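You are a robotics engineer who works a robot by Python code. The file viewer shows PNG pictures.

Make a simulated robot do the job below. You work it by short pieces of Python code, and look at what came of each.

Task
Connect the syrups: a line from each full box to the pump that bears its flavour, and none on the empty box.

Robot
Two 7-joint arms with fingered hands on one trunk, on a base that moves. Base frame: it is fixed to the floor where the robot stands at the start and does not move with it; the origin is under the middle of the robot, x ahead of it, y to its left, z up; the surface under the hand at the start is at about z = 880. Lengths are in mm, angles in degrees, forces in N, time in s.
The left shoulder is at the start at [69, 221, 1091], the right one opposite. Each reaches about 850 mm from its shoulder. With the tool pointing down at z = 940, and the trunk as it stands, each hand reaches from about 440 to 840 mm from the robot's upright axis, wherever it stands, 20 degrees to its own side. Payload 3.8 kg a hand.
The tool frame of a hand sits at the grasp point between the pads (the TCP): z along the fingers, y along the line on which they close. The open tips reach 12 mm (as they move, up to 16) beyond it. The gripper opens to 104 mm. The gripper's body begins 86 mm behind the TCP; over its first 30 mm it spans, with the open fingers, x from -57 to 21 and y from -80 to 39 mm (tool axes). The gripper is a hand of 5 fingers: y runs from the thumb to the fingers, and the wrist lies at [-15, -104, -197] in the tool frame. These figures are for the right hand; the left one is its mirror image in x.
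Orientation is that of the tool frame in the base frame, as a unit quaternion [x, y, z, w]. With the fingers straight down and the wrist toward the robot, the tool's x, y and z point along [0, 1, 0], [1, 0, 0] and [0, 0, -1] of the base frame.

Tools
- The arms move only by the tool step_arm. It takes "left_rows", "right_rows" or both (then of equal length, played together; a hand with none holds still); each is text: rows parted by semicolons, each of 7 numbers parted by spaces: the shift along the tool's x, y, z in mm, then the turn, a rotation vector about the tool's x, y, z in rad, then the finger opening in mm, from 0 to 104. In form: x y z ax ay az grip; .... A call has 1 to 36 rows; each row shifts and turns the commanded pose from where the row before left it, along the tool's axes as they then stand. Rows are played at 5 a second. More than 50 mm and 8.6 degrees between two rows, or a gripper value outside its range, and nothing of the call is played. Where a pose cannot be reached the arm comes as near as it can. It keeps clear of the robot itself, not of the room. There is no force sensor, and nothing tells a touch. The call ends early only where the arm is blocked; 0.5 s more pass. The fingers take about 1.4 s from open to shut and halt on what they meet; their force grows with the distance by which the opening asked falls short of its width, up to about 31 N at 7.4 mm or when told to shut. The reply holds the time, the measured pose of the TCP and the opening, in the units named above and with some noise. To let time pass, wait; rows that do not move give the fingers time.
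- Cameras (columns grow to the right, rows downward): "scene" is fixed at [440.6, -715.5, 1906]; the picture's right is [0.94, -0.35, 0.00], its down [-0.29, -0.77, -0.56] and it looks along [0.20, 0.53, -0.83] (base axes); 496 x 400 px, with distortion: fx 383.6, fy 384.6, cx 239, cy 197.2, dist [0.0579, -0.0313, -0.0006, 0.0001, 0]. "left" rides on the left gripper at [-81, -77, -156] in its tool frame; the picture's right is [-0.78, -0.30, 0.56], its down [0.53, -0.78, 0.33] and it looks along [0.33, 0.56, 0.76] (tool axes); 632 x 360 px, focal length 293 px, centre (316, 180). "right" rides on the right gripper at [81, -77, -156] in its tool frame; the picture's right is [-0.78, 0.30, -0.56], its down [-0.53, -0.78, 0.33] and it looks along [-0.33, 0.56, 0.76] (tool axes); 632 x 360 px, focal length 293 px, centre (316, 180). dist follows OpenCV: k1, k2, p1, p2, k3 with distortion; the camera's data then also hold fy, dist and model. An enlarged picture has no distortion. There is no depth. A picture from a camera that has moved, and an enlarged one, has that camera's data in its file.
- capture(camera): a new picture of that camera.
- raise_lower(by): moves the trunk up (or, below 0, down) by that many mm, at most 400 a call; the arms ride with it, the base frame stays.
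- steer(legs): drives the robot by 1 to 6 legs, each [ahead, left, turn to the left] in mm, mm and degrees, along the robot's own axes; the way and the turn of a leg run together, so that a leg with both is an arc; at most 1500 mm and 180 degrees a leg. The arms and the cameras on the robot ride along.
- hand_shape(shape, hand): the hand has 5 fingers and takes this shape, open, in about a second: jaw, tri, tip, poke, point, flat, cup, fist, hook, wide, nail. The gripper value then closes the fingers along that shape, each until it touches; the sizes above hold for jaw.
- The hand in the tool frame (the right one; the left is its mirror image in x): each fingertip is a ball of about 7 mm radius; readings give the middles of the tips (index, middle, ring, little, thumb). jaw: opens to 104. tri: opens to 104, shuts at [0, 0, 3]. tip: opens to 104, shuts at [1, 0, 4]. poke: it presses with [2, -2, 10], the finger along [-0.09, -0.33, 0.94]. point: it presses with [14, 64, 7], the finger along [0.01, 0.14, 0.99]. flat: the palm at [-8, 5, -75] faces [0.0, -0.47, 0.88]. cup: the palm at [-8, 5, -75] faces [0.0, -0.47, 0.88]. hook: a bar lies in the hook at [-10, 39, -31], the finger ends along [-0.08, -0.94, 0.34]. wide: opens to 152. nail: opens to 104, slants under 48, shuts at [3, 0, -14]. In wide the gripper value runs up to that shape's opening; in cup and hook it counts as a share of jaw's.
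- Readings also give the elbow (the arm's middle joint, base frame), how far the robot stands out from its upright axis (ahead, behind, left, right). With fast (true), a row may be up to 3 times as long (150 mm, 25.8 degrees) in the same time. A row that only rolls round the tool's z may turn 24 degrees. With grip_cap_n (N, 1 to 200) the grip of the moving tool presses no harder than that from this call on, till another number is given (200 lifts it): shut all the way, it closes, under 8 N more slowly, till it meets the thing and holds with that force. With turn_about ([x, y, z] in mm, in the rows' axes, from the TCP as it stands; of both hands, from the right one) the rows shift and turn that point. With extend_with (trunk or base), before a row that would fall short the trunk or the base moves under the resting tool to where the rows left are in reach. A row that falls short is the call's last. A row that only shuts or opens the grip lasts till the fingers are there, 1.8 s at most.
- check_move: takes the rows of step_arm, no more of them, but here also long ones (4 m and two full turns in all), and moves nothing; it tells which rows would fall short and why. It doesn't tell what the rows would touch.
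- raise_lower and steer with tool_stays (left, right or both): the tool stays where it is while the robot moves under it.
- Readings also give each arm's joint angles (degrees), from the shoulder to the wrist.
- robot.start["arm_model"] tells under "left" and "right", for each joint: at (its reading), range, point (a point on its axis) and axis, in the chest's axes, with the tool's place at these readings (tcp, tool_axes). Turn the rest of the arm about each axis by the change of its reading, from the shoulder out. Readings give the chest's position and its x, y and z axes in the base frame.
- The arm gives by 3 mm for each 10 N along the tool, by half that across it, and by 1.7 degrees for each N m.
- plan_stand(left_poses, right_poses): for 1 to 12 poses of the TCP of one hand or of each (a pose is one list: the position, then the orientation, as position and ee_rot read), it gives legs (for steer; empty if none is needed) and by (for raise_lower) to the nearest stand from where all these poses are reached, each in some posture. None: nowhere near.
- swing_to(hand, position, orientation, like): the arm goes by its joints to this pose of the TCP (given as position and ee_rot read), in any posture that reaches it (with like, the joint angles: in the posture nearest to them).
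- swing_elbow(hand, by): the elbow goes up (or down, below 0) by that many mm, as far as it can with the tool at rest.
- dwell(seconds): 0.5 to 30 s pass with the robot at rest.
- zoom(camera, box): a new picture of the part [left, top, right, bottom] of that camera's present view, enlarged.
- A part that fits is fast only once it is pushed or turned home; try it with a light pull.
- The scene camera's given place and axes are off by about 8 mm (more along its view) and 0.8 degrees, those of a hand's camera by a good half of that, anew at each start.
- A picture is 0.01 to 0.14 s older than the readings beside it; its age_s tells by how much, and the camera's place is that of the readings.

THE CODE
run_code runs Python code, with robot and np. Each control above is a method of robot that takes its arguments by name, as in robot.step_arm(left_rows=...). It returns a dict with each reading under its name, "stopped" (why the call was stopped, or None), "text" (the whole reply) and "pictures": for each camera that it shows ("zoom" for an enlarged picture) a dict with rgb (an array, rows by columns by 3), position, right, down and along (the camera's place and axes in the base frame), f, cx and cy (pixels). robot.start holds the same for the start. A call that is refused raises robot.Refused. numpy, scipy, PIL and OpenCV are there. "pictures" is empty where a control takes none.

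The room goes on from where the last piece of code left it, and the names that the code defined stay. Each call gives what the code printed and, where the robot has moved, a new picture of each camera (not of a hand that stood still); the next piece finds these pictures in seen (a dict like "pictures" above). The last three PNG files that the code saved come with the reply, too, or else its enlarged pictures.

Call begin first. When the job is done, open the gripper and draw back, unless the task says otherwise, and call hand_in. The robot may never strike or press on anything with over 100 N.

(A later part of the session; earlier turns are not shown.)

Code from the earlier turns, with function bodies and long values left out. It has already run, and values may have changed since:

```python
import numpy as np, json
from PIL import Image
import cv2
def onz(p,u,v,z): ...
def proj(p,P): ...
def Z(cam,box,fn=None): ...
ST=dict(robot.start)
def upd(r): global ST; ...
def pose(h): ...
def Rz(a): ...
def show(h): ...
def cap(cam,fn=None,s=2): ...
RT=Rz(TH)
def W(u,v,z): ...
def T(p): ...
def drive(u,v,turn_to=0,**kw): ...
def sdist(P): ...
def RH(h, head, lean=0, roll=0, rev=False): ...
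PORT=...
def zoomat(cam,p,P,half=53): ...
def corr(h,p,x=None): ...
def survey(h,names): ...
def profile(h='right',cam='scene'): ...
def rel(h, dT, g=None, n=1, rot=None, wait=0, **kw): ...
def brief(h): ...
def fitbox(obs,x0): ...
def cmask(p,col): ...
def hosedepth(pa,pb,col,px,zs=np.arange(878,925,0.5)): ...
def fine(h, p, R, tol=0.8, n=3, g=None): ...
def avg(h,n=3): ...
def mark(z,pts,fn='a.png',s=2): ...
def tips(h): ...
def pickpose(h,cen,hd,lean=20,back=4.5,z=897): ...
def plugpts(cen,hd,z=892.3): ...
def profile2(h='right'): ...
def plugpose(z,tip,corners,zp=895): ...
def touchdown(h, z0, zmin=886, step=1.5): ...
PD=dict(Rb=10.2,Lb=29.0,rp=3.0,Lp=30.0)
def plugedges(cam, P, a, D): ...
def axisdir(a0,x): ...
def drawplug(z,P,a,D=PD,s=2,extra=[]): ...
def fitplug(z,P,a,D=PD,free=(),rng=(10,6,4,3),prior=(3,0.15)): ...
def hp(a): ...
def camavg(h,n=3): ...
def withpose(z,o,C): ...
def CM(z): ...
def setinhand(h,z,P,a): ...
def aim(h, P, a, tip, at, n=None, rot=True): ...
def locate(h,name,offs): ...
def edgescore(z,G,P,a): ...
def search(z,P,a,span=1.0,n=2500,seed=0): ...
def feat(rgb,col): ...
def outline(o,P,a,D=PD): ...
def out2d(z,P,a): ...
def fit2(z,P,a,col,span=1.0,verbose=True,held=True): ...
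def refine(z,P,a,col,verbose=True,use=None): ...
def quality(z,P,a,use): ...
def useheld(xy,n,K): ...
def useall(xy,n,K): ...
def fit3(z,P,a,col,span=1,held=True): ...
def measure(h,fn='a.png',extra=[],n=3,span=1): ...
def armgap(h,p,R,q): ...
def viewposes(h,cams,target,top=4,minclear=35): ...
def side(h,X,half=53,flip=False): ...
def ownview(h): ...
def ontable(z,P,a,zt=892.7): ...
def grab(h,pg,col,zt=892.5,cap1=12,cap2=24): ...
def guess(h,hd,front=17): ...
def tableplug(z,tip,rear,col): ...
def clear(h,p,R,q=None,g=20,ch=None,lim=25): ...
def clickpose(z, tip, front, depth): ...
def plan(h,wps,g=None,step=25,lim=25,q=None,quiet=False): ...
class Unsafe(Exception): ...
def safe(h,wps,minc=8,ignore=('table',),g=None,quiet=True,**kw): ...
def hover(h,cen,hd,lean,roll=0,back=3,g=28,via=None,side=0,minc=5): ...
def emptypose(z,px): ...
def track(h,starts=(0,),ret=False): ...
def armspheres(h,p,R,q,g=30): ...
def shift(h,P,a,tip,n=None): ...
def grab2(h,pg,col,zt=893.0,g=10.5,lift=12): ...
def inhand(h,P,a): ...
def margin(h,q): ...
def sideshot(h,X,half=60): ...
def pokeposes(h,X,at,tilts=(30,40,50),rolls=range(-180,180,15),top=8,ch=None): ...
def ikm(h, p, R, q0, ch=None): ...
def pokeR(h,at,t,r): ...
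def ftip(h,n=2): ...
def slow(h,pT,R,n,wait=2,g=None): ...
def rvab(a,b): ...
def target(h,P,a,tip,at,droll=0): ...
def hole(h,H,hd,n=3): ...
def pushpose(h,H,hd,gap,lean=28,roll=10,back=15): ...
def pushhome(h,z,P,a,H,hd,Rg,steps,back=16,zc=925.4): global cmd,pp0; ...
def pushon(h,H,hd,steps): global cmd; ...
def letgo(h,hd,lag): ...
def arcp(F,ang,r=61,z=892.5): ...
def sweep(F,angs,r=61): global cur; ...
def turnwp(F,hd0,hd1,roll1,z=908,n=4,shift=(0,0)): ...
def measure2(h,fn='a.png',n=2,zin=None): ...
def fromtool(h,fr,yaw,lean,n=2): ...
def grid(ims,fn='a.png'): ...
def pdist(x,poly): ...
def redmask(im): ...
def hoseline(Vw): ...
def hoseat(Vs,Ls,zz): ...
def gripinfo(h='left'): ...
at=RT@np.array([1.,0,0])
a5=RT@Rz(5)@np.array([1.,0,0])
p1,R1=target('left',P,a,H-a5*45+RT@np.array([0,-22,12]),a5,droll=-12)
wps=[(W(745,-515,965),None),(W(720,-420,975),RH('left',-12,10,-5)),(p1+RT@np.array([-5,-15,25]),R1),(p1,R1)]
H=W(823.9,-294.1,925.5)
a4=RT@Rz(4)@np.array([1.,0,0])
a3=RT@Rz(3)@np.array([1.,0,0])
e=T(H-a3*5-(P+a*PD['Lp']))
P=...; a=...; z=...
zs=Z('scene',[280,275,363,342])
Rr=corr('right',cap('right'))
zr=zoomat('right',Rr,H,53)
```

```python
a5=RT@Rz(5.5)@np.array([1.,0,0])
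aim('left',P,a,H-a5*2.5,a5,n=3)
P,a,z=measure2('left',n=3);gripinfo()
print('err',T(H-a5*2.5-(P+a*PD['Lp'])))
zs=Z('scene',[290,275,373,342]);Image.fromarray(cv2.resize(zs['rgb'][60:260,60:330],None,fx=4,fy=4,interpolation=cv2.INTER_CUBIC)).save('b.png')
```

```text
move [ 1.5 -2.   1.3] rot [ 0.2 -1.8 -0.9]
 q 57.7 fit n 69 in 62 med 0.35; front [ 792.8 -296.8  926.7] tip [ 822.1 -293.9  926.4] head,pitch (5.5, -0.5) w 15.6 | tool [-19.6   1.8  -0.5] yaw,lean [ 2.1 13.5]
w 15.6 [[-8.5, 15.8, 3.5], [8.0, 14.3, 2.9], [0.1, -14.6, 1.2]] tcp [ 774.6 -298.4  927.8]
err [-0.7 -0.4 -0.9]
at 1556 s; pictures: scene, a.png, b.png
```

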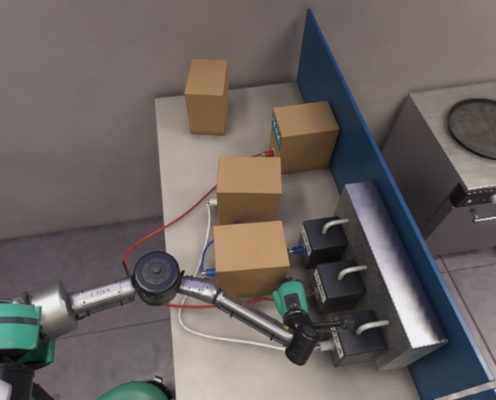

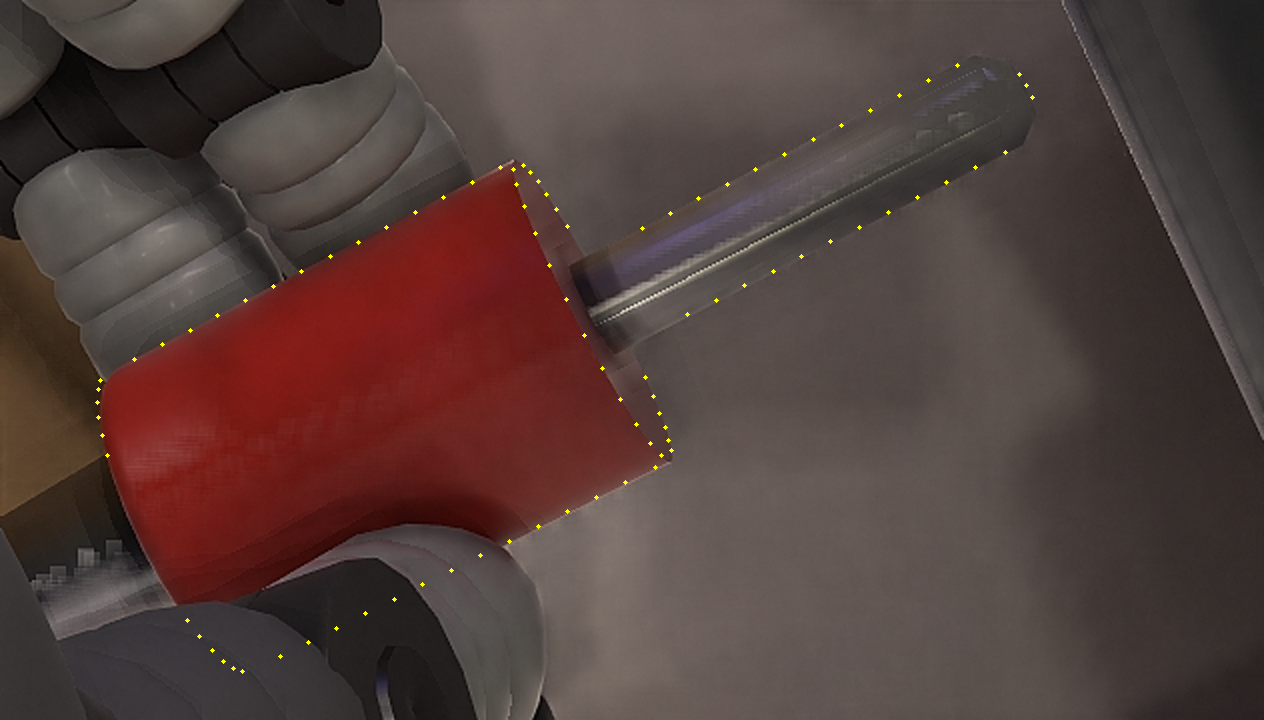

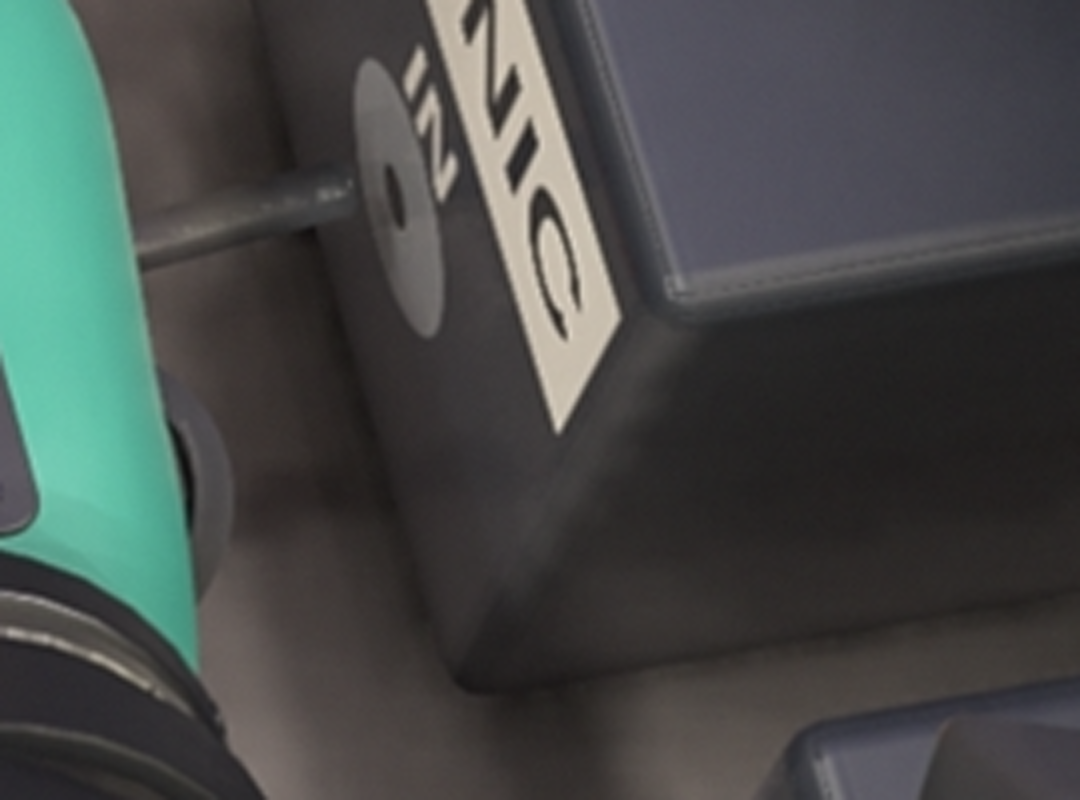

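```python
def topview():
    zs=Z('scene',[290,275,373,342]);return cv2.resize(zs['rgb'][70:160,70:210],None,fx=4.5,fy=4.5,interpolation=cv2.INTER_CUBIC)
ims=[]
rel('left',[0,-1.9,0.3],n=1,wait=2);ims.append(topview());pm,_=avg('left',2);print(T(pm))
for d_ in(3,3,4):
    rel('left',[d_,0,0],n=2,wait=2);ims.append(topview());pm,_=avg('left',1);print(T(pm),ST['left_width'],[ST['left_fingertips'][i] for i in(0,1,4)])
Image.fromarray(np.vstack([np.hstack(ims[:2]),np.hstack(ims[2:])])).save('b.png')
Z('left',[275,185,399,255],'a.png');
```

```text
[ 772.6 -300.1  927. ]
[ 775.5 -299.6  927.2] 16.1 [[-8.5, 15.8, 3.5], [9.3, 15.6, 3.3], [0.1, -14.6, 1.2]]
[ 776.9 -299.4  927.8] 16.2 [[-8.5, 15.8, 3.5], [9.3, 15.6, 3.3], [0.2, -12.7, 2.0]]
[ 781.9 -300.6  928.4] 16.2 [[-8.5, 15.8, 3.5], [9.3, 15.6, 3.3], [-0.6, -14.3, 1.3]]
at 1562 s; pictures: scene, left, b.png, a.png
```

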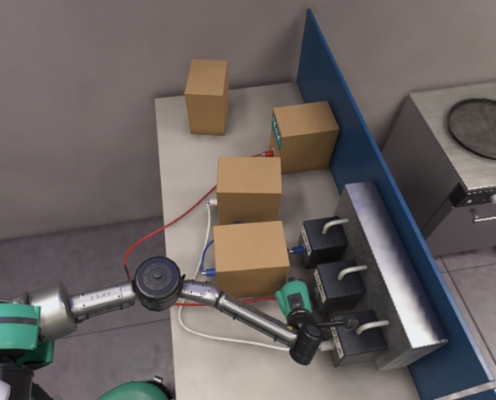

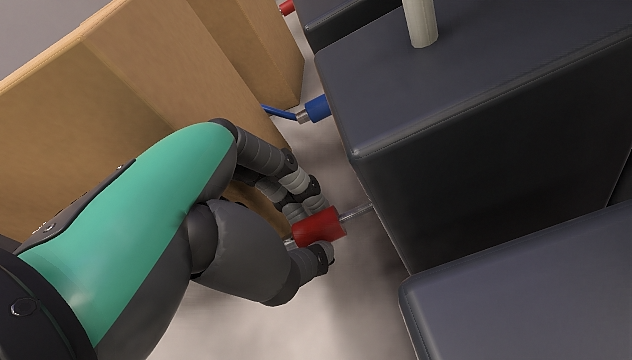

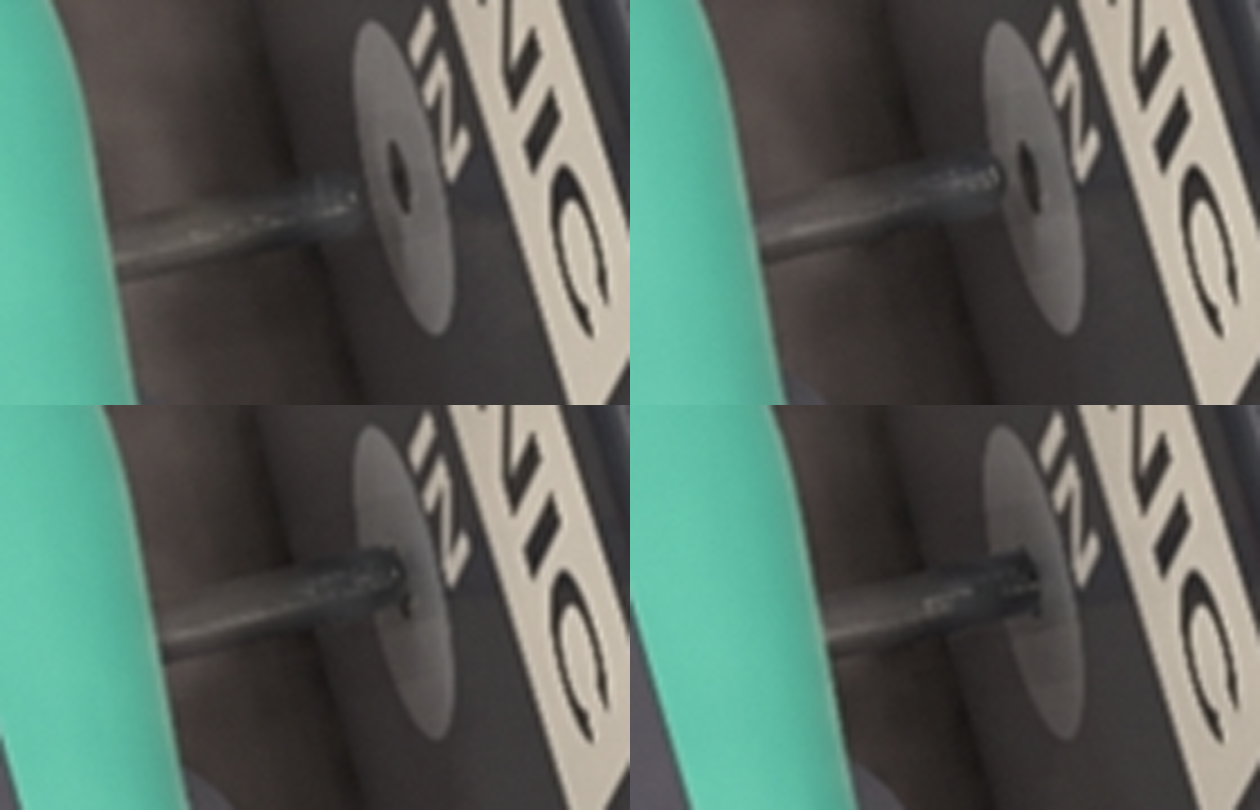

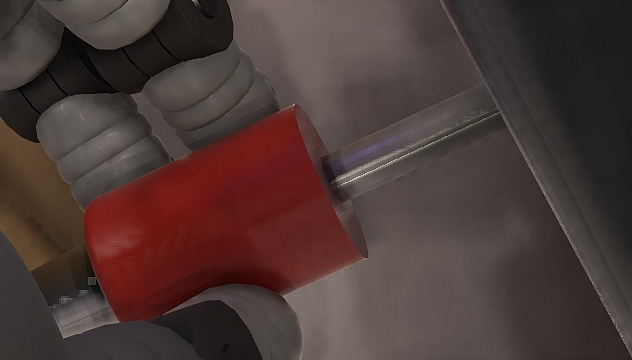

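```python
P,a,z=measure2('left',n=2)
Hc=W(823.9,-294.6,925.5)
a1=RT@Rz(1.5)@np.array([1.,0,0])
pp,RR=target('left',P,a,Hc+a1*14,a1);print(T(pp),clear('left',pp,RR,g=16,lim=25))
```

```text
q 56.5 fit n 63 in 54 med 0.19; front [ 799.2 -297.7  926.8] tip [ 828.6 -295.7  926.2] head,pitch (3.9, -1.3) w 16.2 | tool [-18.7   1.2  -0.2] yaw,lean [-0.2 14.3]
[ 791.1 -297.2  926.7] {'lemon': (10, ('hand', [27.0, 22.0, -30.0])), 'hcola': (22, ('hand', [-85.0, -84.0, -165.0])), 'ptonic': (16, ('hand', [-9.0, 14.0, 4.0]))}
at 1563 s; pictures: scene, a.png
```

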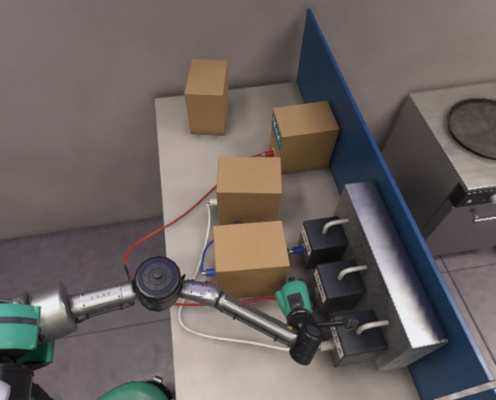

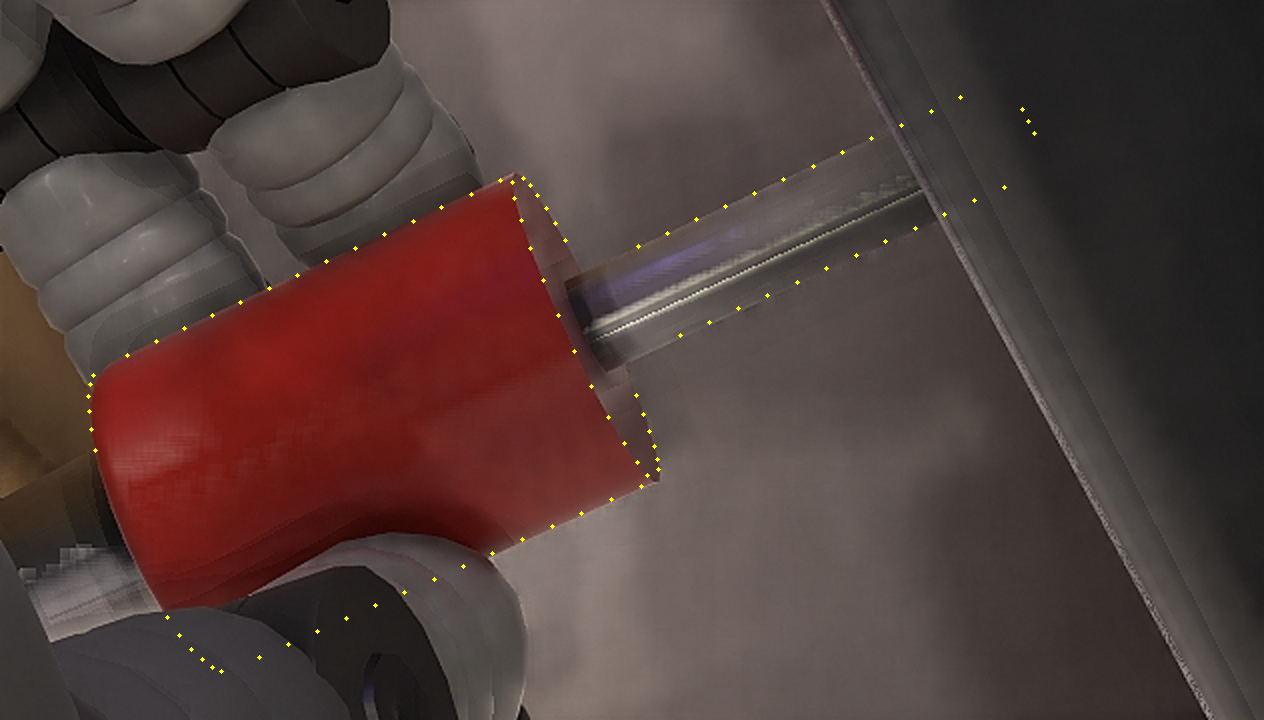

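```python
Hc=W(823.9,-295.7,926.2);a1=RT@Rz(0.7)@np.array([1.,0,0])
aim('left',P,a,Hc+a1*15,a1,n=5)
pm,_=avg('left',2);print(T(pm));gripinfo()
A=topview();B=Z('left',[275,185,399,255])['rgb']
Image.fromarray(np.hstack([A[:360],B])).save('a.png')
```

```text
move [10.1  2.7 -1. ] rot [ 0.  -1.3 -3.2]
[ 790.  -295.7  927.7]
w 15.8 [[-8.5, 15.8, 3.5], [7.1, 15.8, 3.2], [0.3, -13.7, 0.8]] tcp [ 790.1 -295.5  927.6]
at 1566 s; pictures: scene, left, a.png
```

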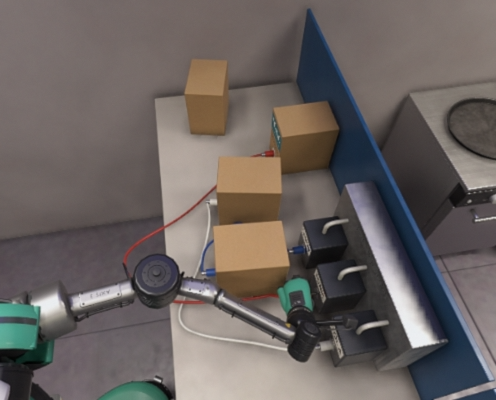

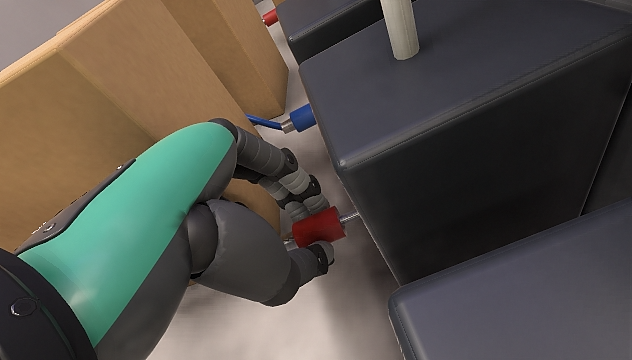

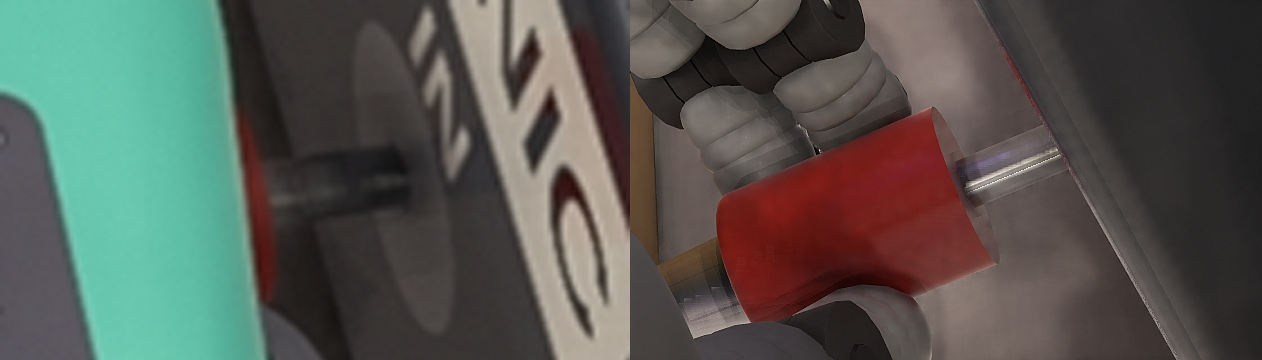

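```python
rel('left',[3,0,0],n=2,wait=2);rel('left',[0,0,0],g=5.5,wait=3);gripinfo()
pp0,_=avg('left',2);cmd=0;print(T(pp0))
pushon('left',Hc,0,[4,4,4,3])
```

```text
w 14.4 [[-10.7, 14.9, 3.4], [9.0, 13.5, 3.0], [-3.8, -13.7, 1.8]] tcp [ 790.  -296.2  926.6]
[ 791.4 -296.7  927.4]
4 tcp 2.1 1.5 -0.5 15.0 [-9.5, 15.6, 3.2] [-0.1, -12.1, 2.1]
8 tcp 2.3 1.9 -0.8 15.4 [-9.4, 15.7, 3.8] [-1.5, -14.2, 2.6]
12 tcp 9.5 1.2 -1.4 15.4 [-9.4, 15.7, 3.8] [-3.1, -13.4, 2.3]
15 tcp 9.9 1.7 -2.1 15.4 [-10.4, 14.9, 3.6] [-3.1, -13.4, 2.3]
at 1575 s; pictures: scene, left, a.png
```

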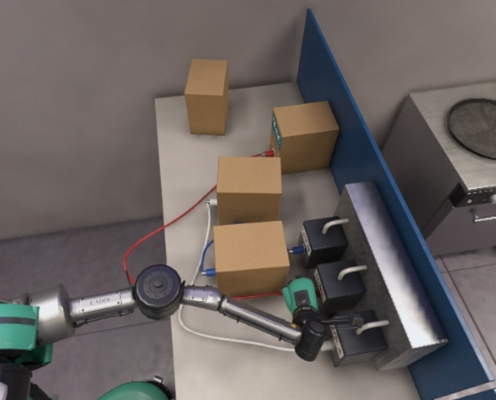

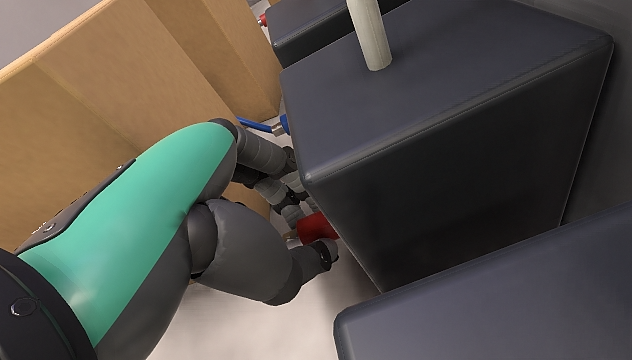

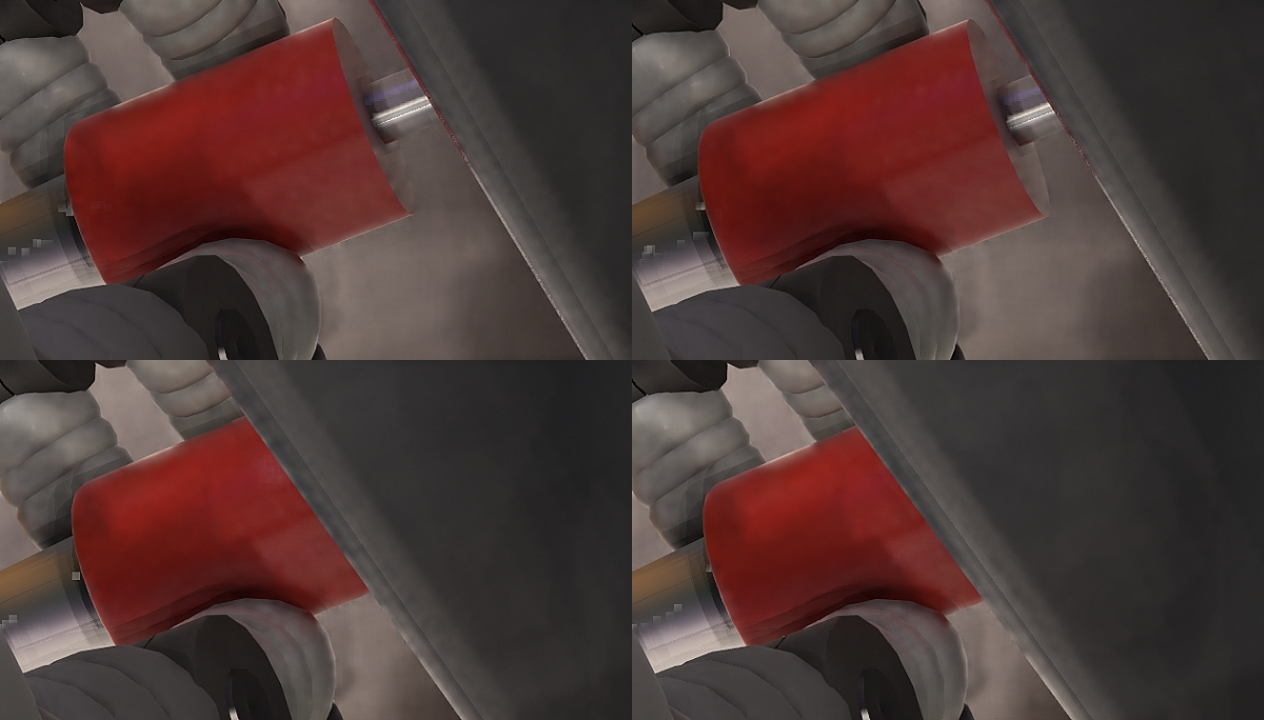

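```python
A=topview()
pushon('left',Hc,0,[2.5])
B=topview();Image.fromarray(np.hstack([A,B])).save('b.png');print(T(pose('left')[0]))
```

```text
17.5 tcp 12.8 1.3 -1.4 15.4 [-10.4, 14.9, 3.6] [-3.1, -13.4, 2.3]
[ 804.3 -295.4  926.1]
at 1576 s; pictures: scene, a.png, b.png
```

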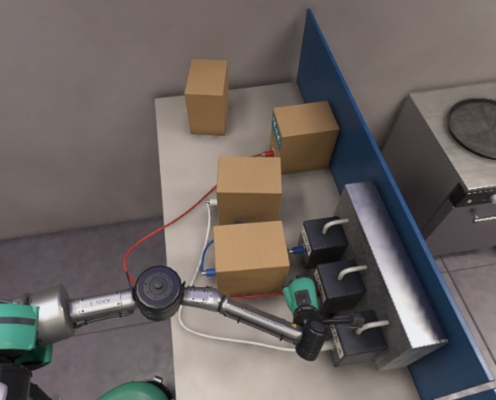

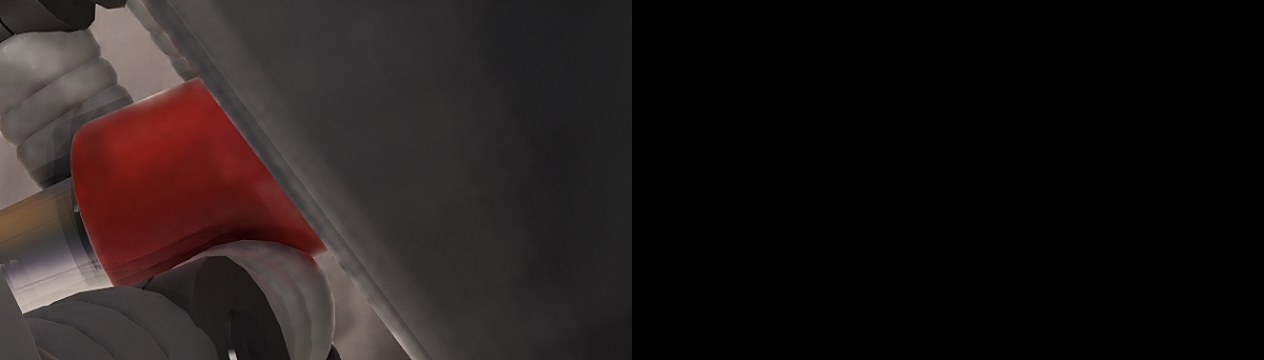

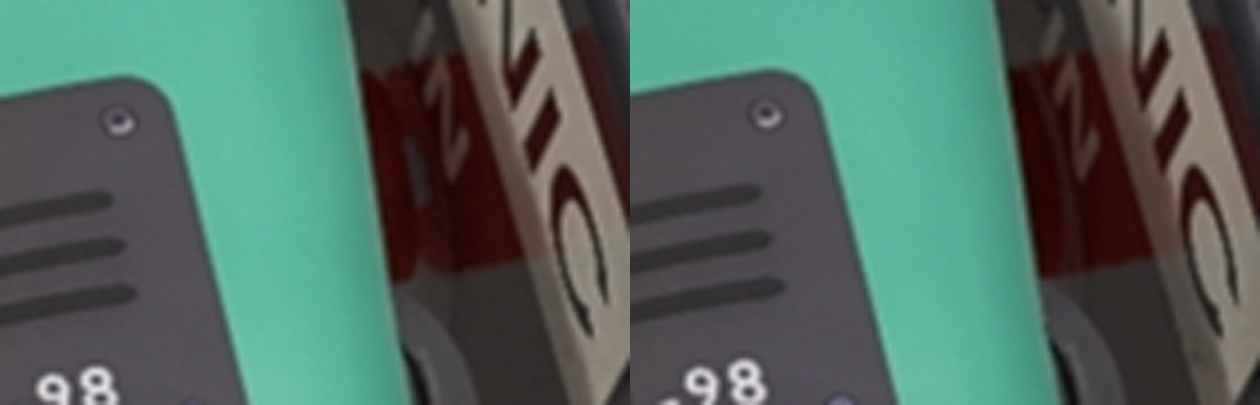

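```python
A=topview()
pushon('left',Hc,0,[2.5])
pm,_=avg('left',3);print(T(pm),(pm-pp0)@at,cmd)
B=topview();Image.fromarray(np.hstack([A,B])).save('b.png')
```

```text
20.0 tcp 13.4 1.2 -1.2 15.4 [-10.4, 14.9, 3.6] [-1.6, -12.9, 2.0]
[ 804.8 -295.5  926.2] 13.373882434683377 20.0
at 1579 s; pictures: scene, a.png, b.png
```

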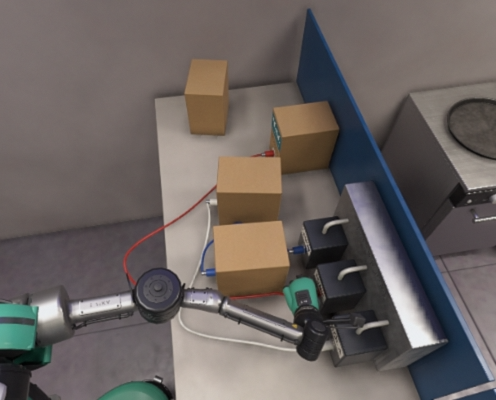

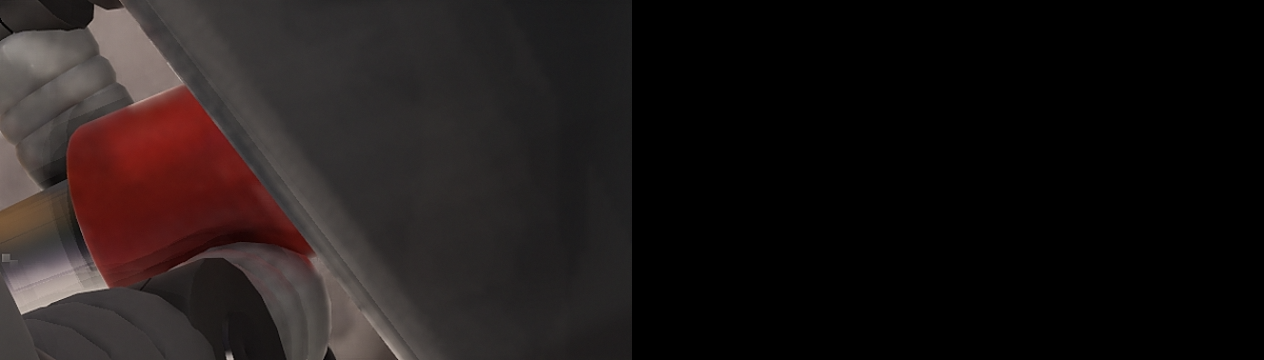

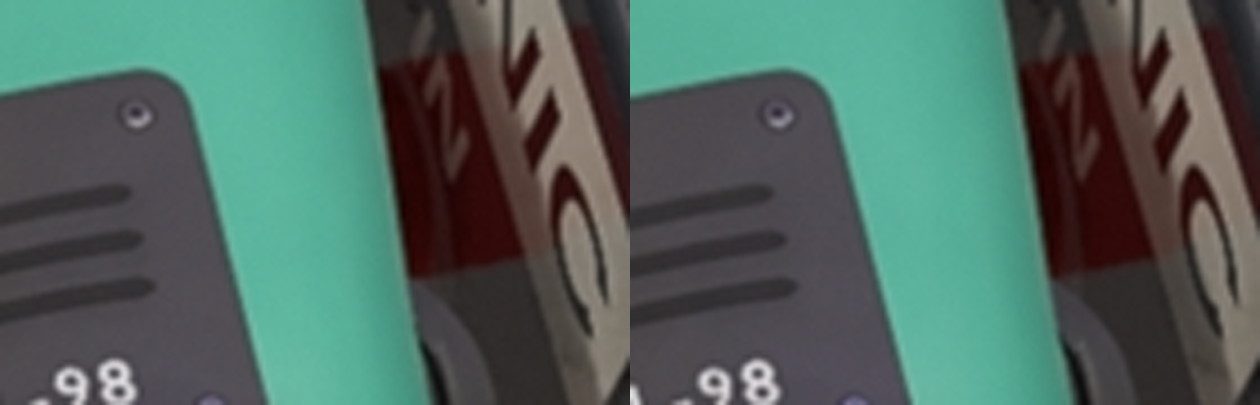

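```python
rel('left',[-6.6,0,0],n=3,wait=2);pm,_=avg('left',2);print('slack',T(pm));A=topview()
rel('left',[-3,0,0],n=2,wait=2);pm,_=avg('left',2);print('pull',T(pm));B=topview()
rel('left',[8.5,0,0],n=4,wait=2);pm,_=avg('left',2);print('press',T(pm));C_=topview()
rel('left',[-5.5,0,0],n=3,wait=2)
rel('left',[0,0,0],g=20,wait=2);rel('left',[0,0,0],g=27,wait=2)
D_=topview()
Image.fromarray(np.vstack([np.hstack([A,B]),np.hstack([C_,D_])])).save('a.png')
p,R=pose('left');print(T(p),clear('left',p,R,g=27,lim=25));gripinfo()
```

```text
slack [ 803.8 -295.7  925.8]
pull [ 802.4 -295.7  925.2]
press [ 807.5 -295.2  926.8]
[ 806.8 -295.5  927.8] {'lemon': (10, ('hand', [35.0, 15.0, -85.0])), 'pcola': (22, ('hand', [2.0, -44.0, -75.0])), 'hcola': (14, ('hand', [-85.0, -84.0, -165.0])), 'ptonic': (0, ('hand', [-9.0, 20.0, 4.0]))}
w 26.6 [[-8.6, 19.7, 3.8], [9.3, 21.5, 3.7], [0.3, -20.8, 2.4]] tcp [ 806.8 -295.5  927.8]
at 1591 s; pictures: scene, right, left, a.png
```

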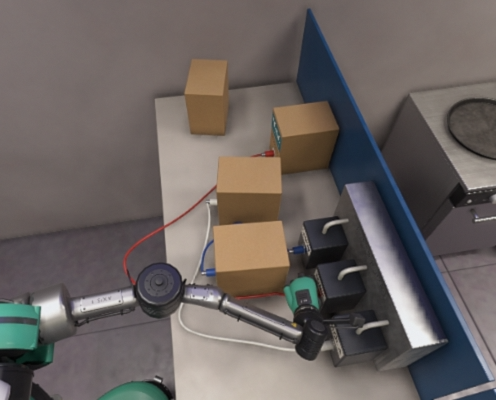

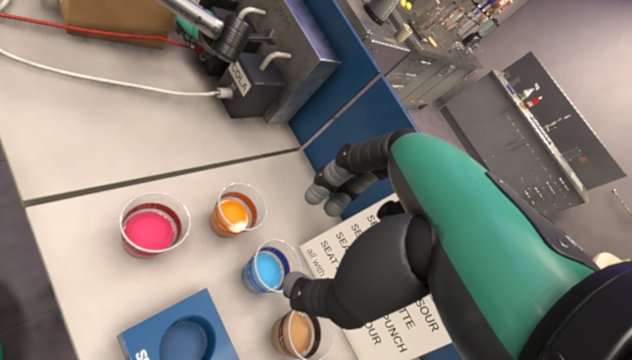

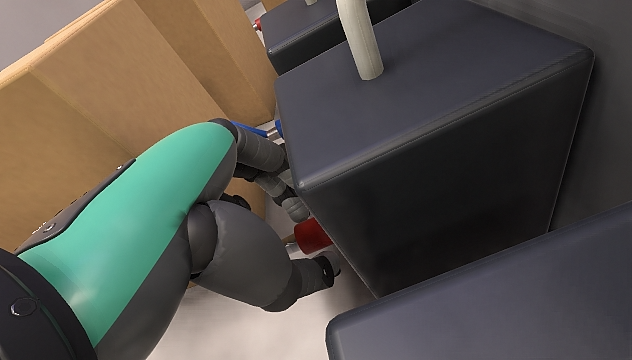

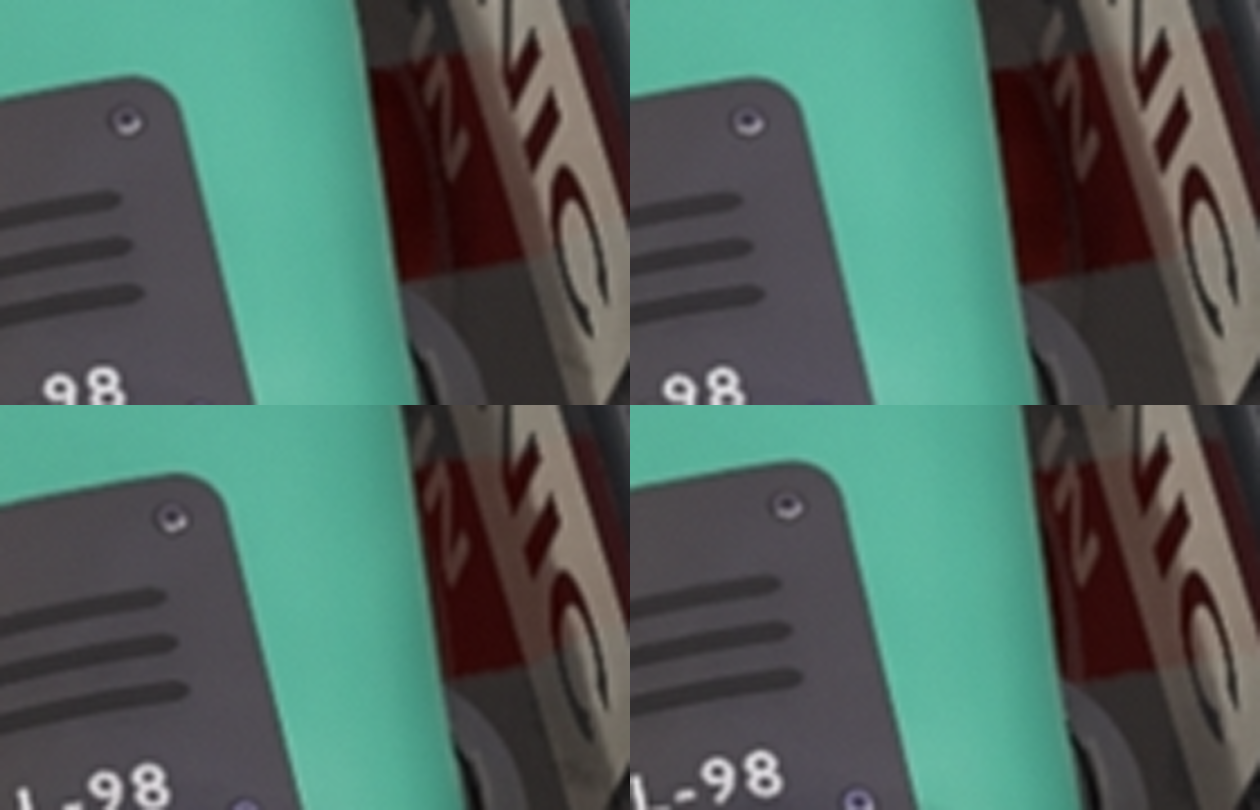

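```python
rel('left',[-4,-6,30],n=6,wait=1)
try:
    safe('left',[(W(785,-335,990),None),(W(735,-400,1010),RH('left',-15,10,0))],g=27,minc=3,step=15,astep=3,quiet=False)
except Unsafe as e: print('UNSAFE',e)
show('left')
zs=Z('scene',[275,225,375,360],'a.png')
```

```text
wp [ 785. -335.  990.] q [  96.   15.  -92.   54.   42. -108.  127.] e 0.0 elb [ 451. -294. 1162.]
 wp [ 735. -400. 1010.] q [  96.   24.  -84.   77.   52. -110.  123.] e 0.0 elb [ 440. -246. 1170.]
 near: {'ptonic': (12, ('hand', [-9.0, 20.0, 4.0]), [794.0, -318.0, 974.0])} armgap 266
left p [ 644.7 -531.1 1008.5] x [-0.89, 0.43, -0.17] y [0.44, 0.9, 0.0] z [0.15, -0.07, -0.99] w 26.6 elb [385.7, -322.9, 1168.7] q [96.3, 24.7, -83.8, 77.9, 51.8, -109.9, 122.8] t 1595.3
at 1595 s; pictures: scene, left, a.png
```

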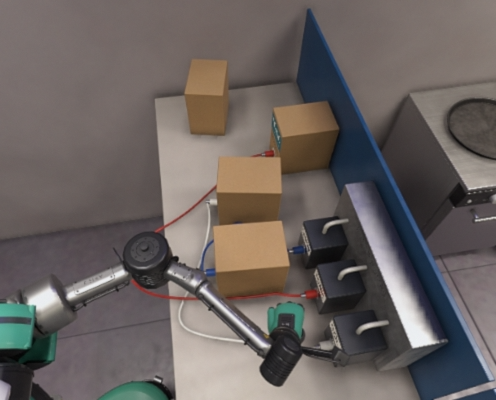

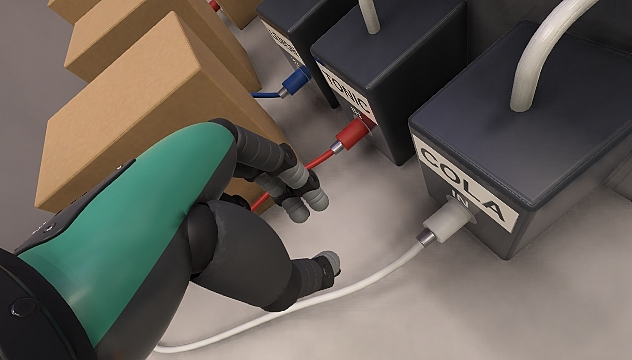

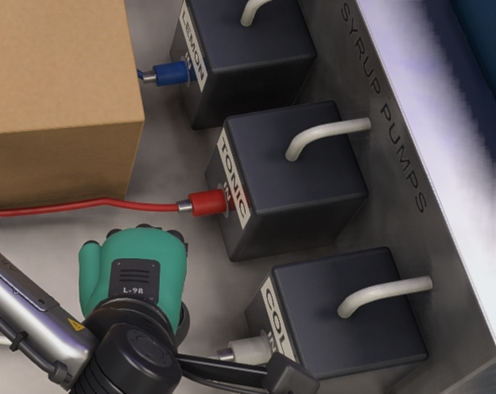

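```python
try: safe('left',[(W(765,-400,1030),None)],g=27,step=15)
except Unsafe as e: print('UNSAFE',e)
L=corr('left',cap('left'));print(T(L['position']))
ims=[]
for k in('plemon','ptonic','pcola'):
    X=PORT[k][0]-at*14;c=proj(L,X);print(k,c)
    ims.append(Z('left',[c[0]-53,c[1]-30,c[0]+53,c[1]+30])['rgb'])
ims.append(L['rgb'])
Image.fromarray(np.vstack([np.hstack(ims[:2]),np.hstack(ims[2:])])).save('a.png')
```

```text
near: {} armgap 271
[ 796.  -490.7 1193.4]
plemon [285.8 107. ]
ptonic [336.2 162. ]
pcola [419.2 251.8]
at 1596 s; pictures: scene, left, a.png
```

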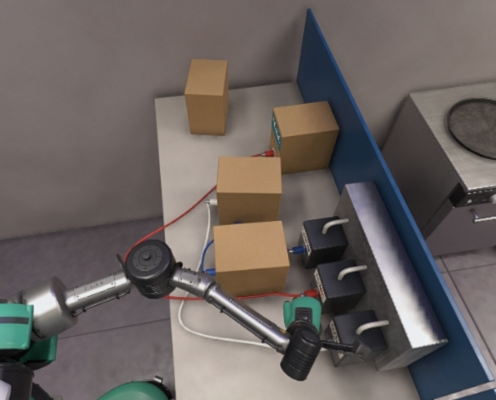

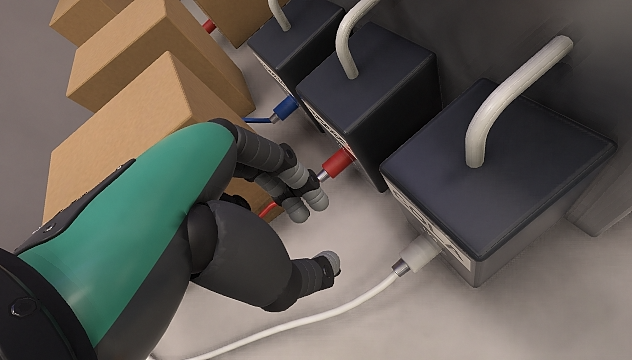

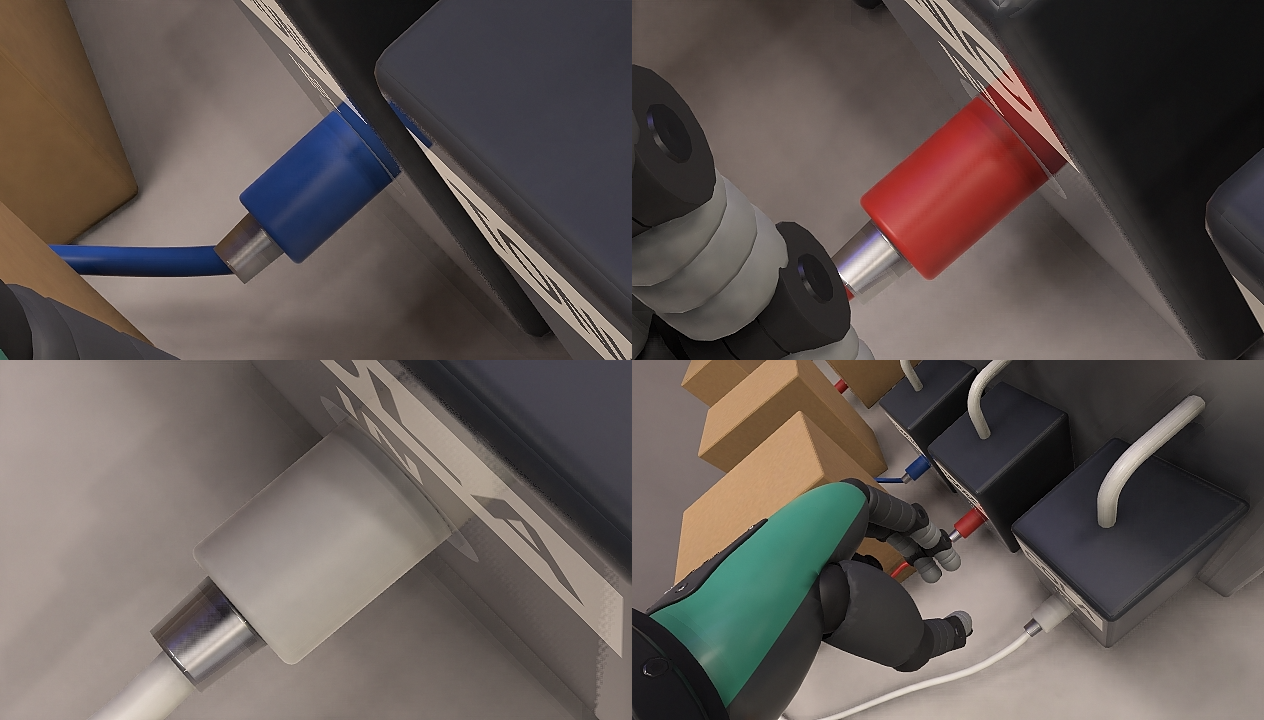

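```python
try:
    r=upd(robot.raise_lower(by=45))
    safe('left',[(W(700,-410,1130),RH('left',-40,0,0)),(W(640,-400,1170),RH('left',-80,-10,0))],g=45,step=20,astep=4,quiet=False)
except Unsafe as e: print('UNSAFE',e)
drive(-40,-560)
print(T(pose('left')[0]),T(pose('right')[0]))
cap('scene','a.png');
```

```text
wp [ 700. -410. 1130.] q [  93.   26.  -70.   83.   46. -115.   91.] e 0.0 elb [ 424. -239. 1221.]
 wp [ 640. -400. 1170.] q [  95.   39.  -66.  104.   57. -107.   58.] e 0.0 elb [ 392. -175. 1234.]
 near: {} armgap 223
base (array([ -42.4, -553. ]), -0.09999999999999964) None [581.0, 379.0, 463.0, 533.0]
[ 478.7 -396.5 1171.3] [ 372.9 -809.1 1307.9]
at 1604 s; pictures: scene, right, left, a.png
```

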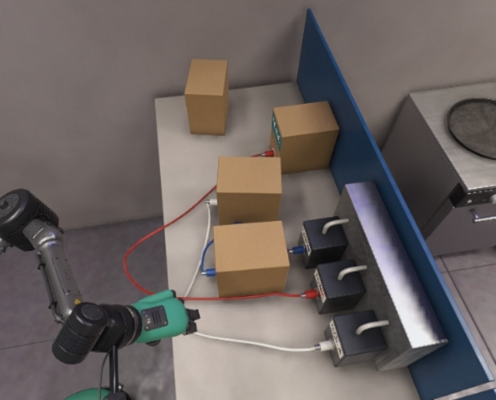

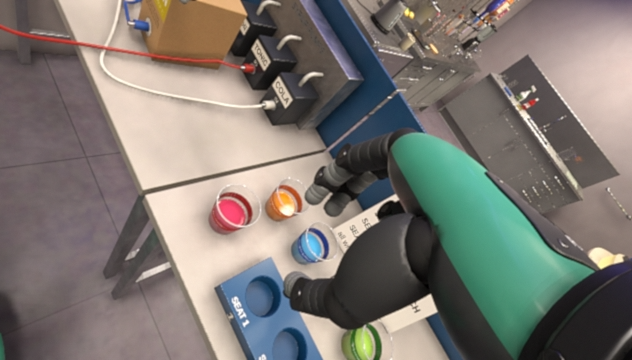

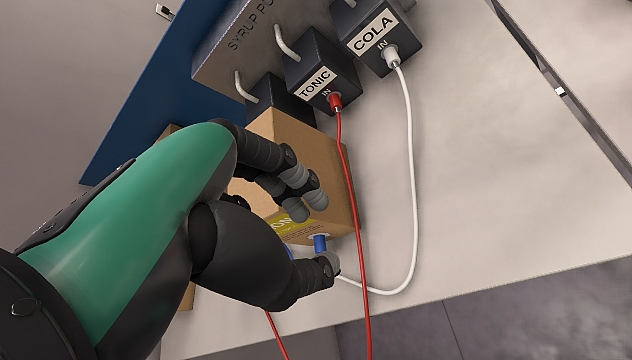

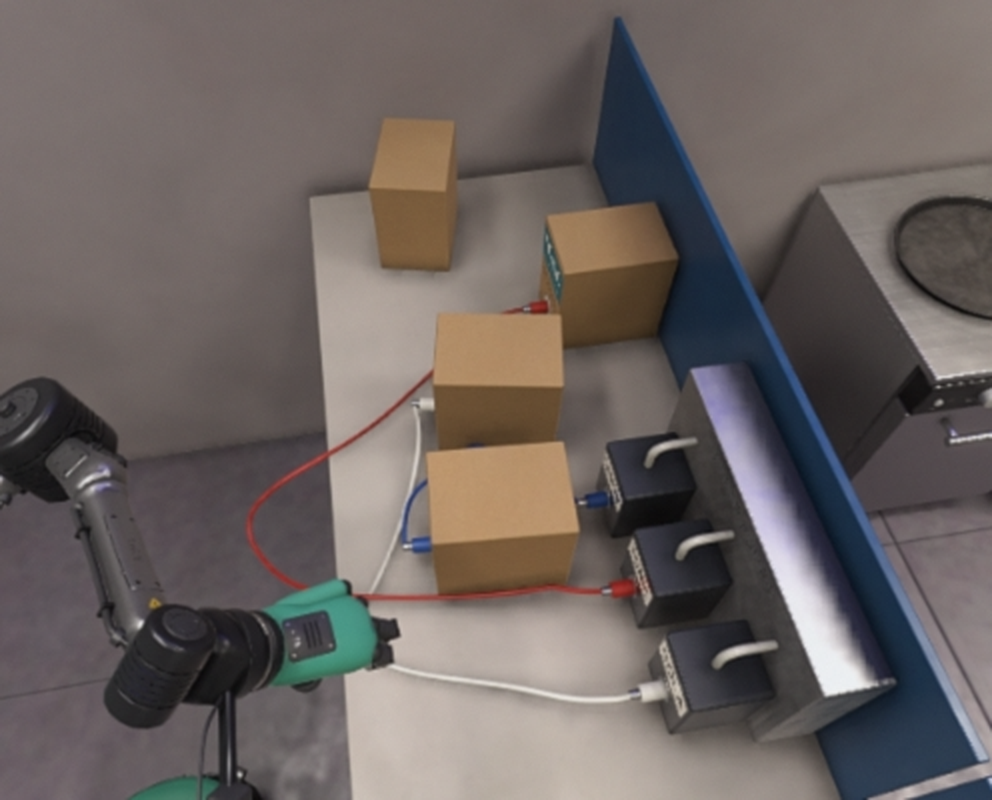

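```python
drive(-40,-420)
def shot(cam,X,half=45):
    L=corr(cam,cap(cam));c=proj(L,X);print(cam,'cam',T(L['position']),'px',c.round())
    z=zoomat(cam,L,X,half);return z['rgb'] if z is not None else np.zeros((360,632,3),np.uint8)
def plugc(k): 
    return PORT[k][0]-RT@Rz(PORT[k][1])@np.array([14.,0,0])
ims=[]
try:
    safe('left',[(W(560,-300,1160),RH('left',-60,-5,0))],g=45,step=20,astep=4)
except Unsafe as e: print('UNSAFE',e)
ims.append(shot('left',plugc('lemon')))
ims.append(cap('left')['rgb'])
Image.fromarray(np.hstack(ims)).save('a.png')
```

```text
base (array([ -44.5, -424.8]), 0.09999999999999964) None [580.0, 380.0, 459.0, 536.0]
 near: {} armgap 218
left cam [ 541.  -418.6 1302.3] px [357. 256.]
at 1607 s; pictures: scene, right, left, a.png
```

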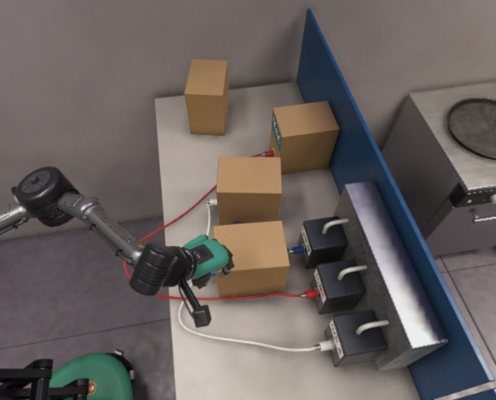

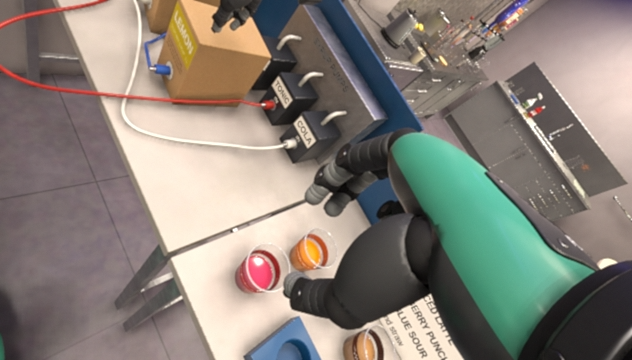

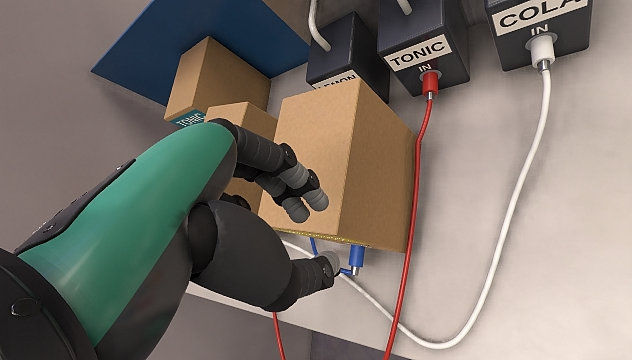

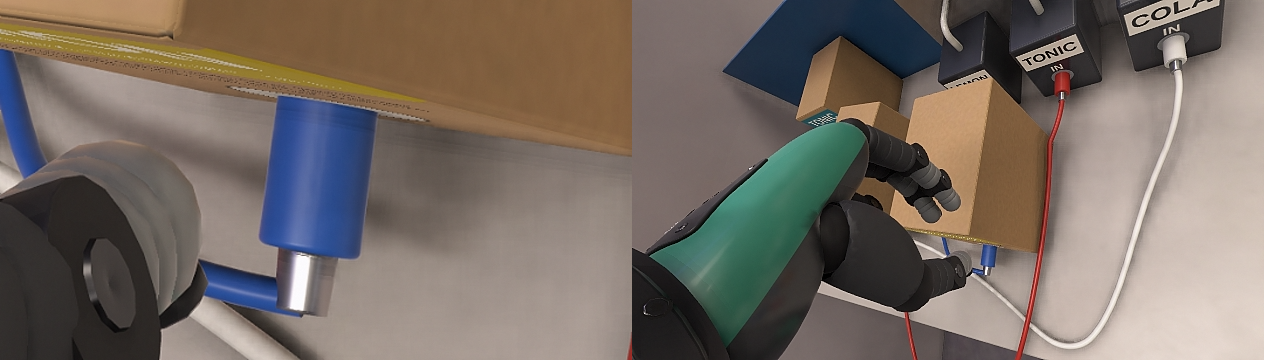

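```python
drive(-40,-235)
ims=[shot('left',plugc('cola')),cap('left')['rgb']]
drive(-40,-70)
try:
    safe('left',[(W(620,110,1170),RH('left',-60,0,0))],g=45,step=20,astep=4)
except Unsafe as e: print('UNSAFE',e)
ims+=[shot('left',plugc('tonic')),cap('left')['rgb']]
Image.fromarray(np.vstack([np.hstack(ims[:2]),np.hstack(ims[2:])])).save('a.png')
```

```text
base (array([ -38. , -237.4]), 0.0) None [655.0, 382.0, 379.0, 536.0]
left cam [ 545.1 -232.5 1303.2] px [338. 232.]
base (array([-40.8, -67.8]), 0.0) None [656.0, 383.0, 382.0, 534.0]
 near: {} armgap 254
left cam [ 593.4   -0.3 1320.4] px [369. 148.]
at 1612 s; pictures: scene, right, left, a.png
```

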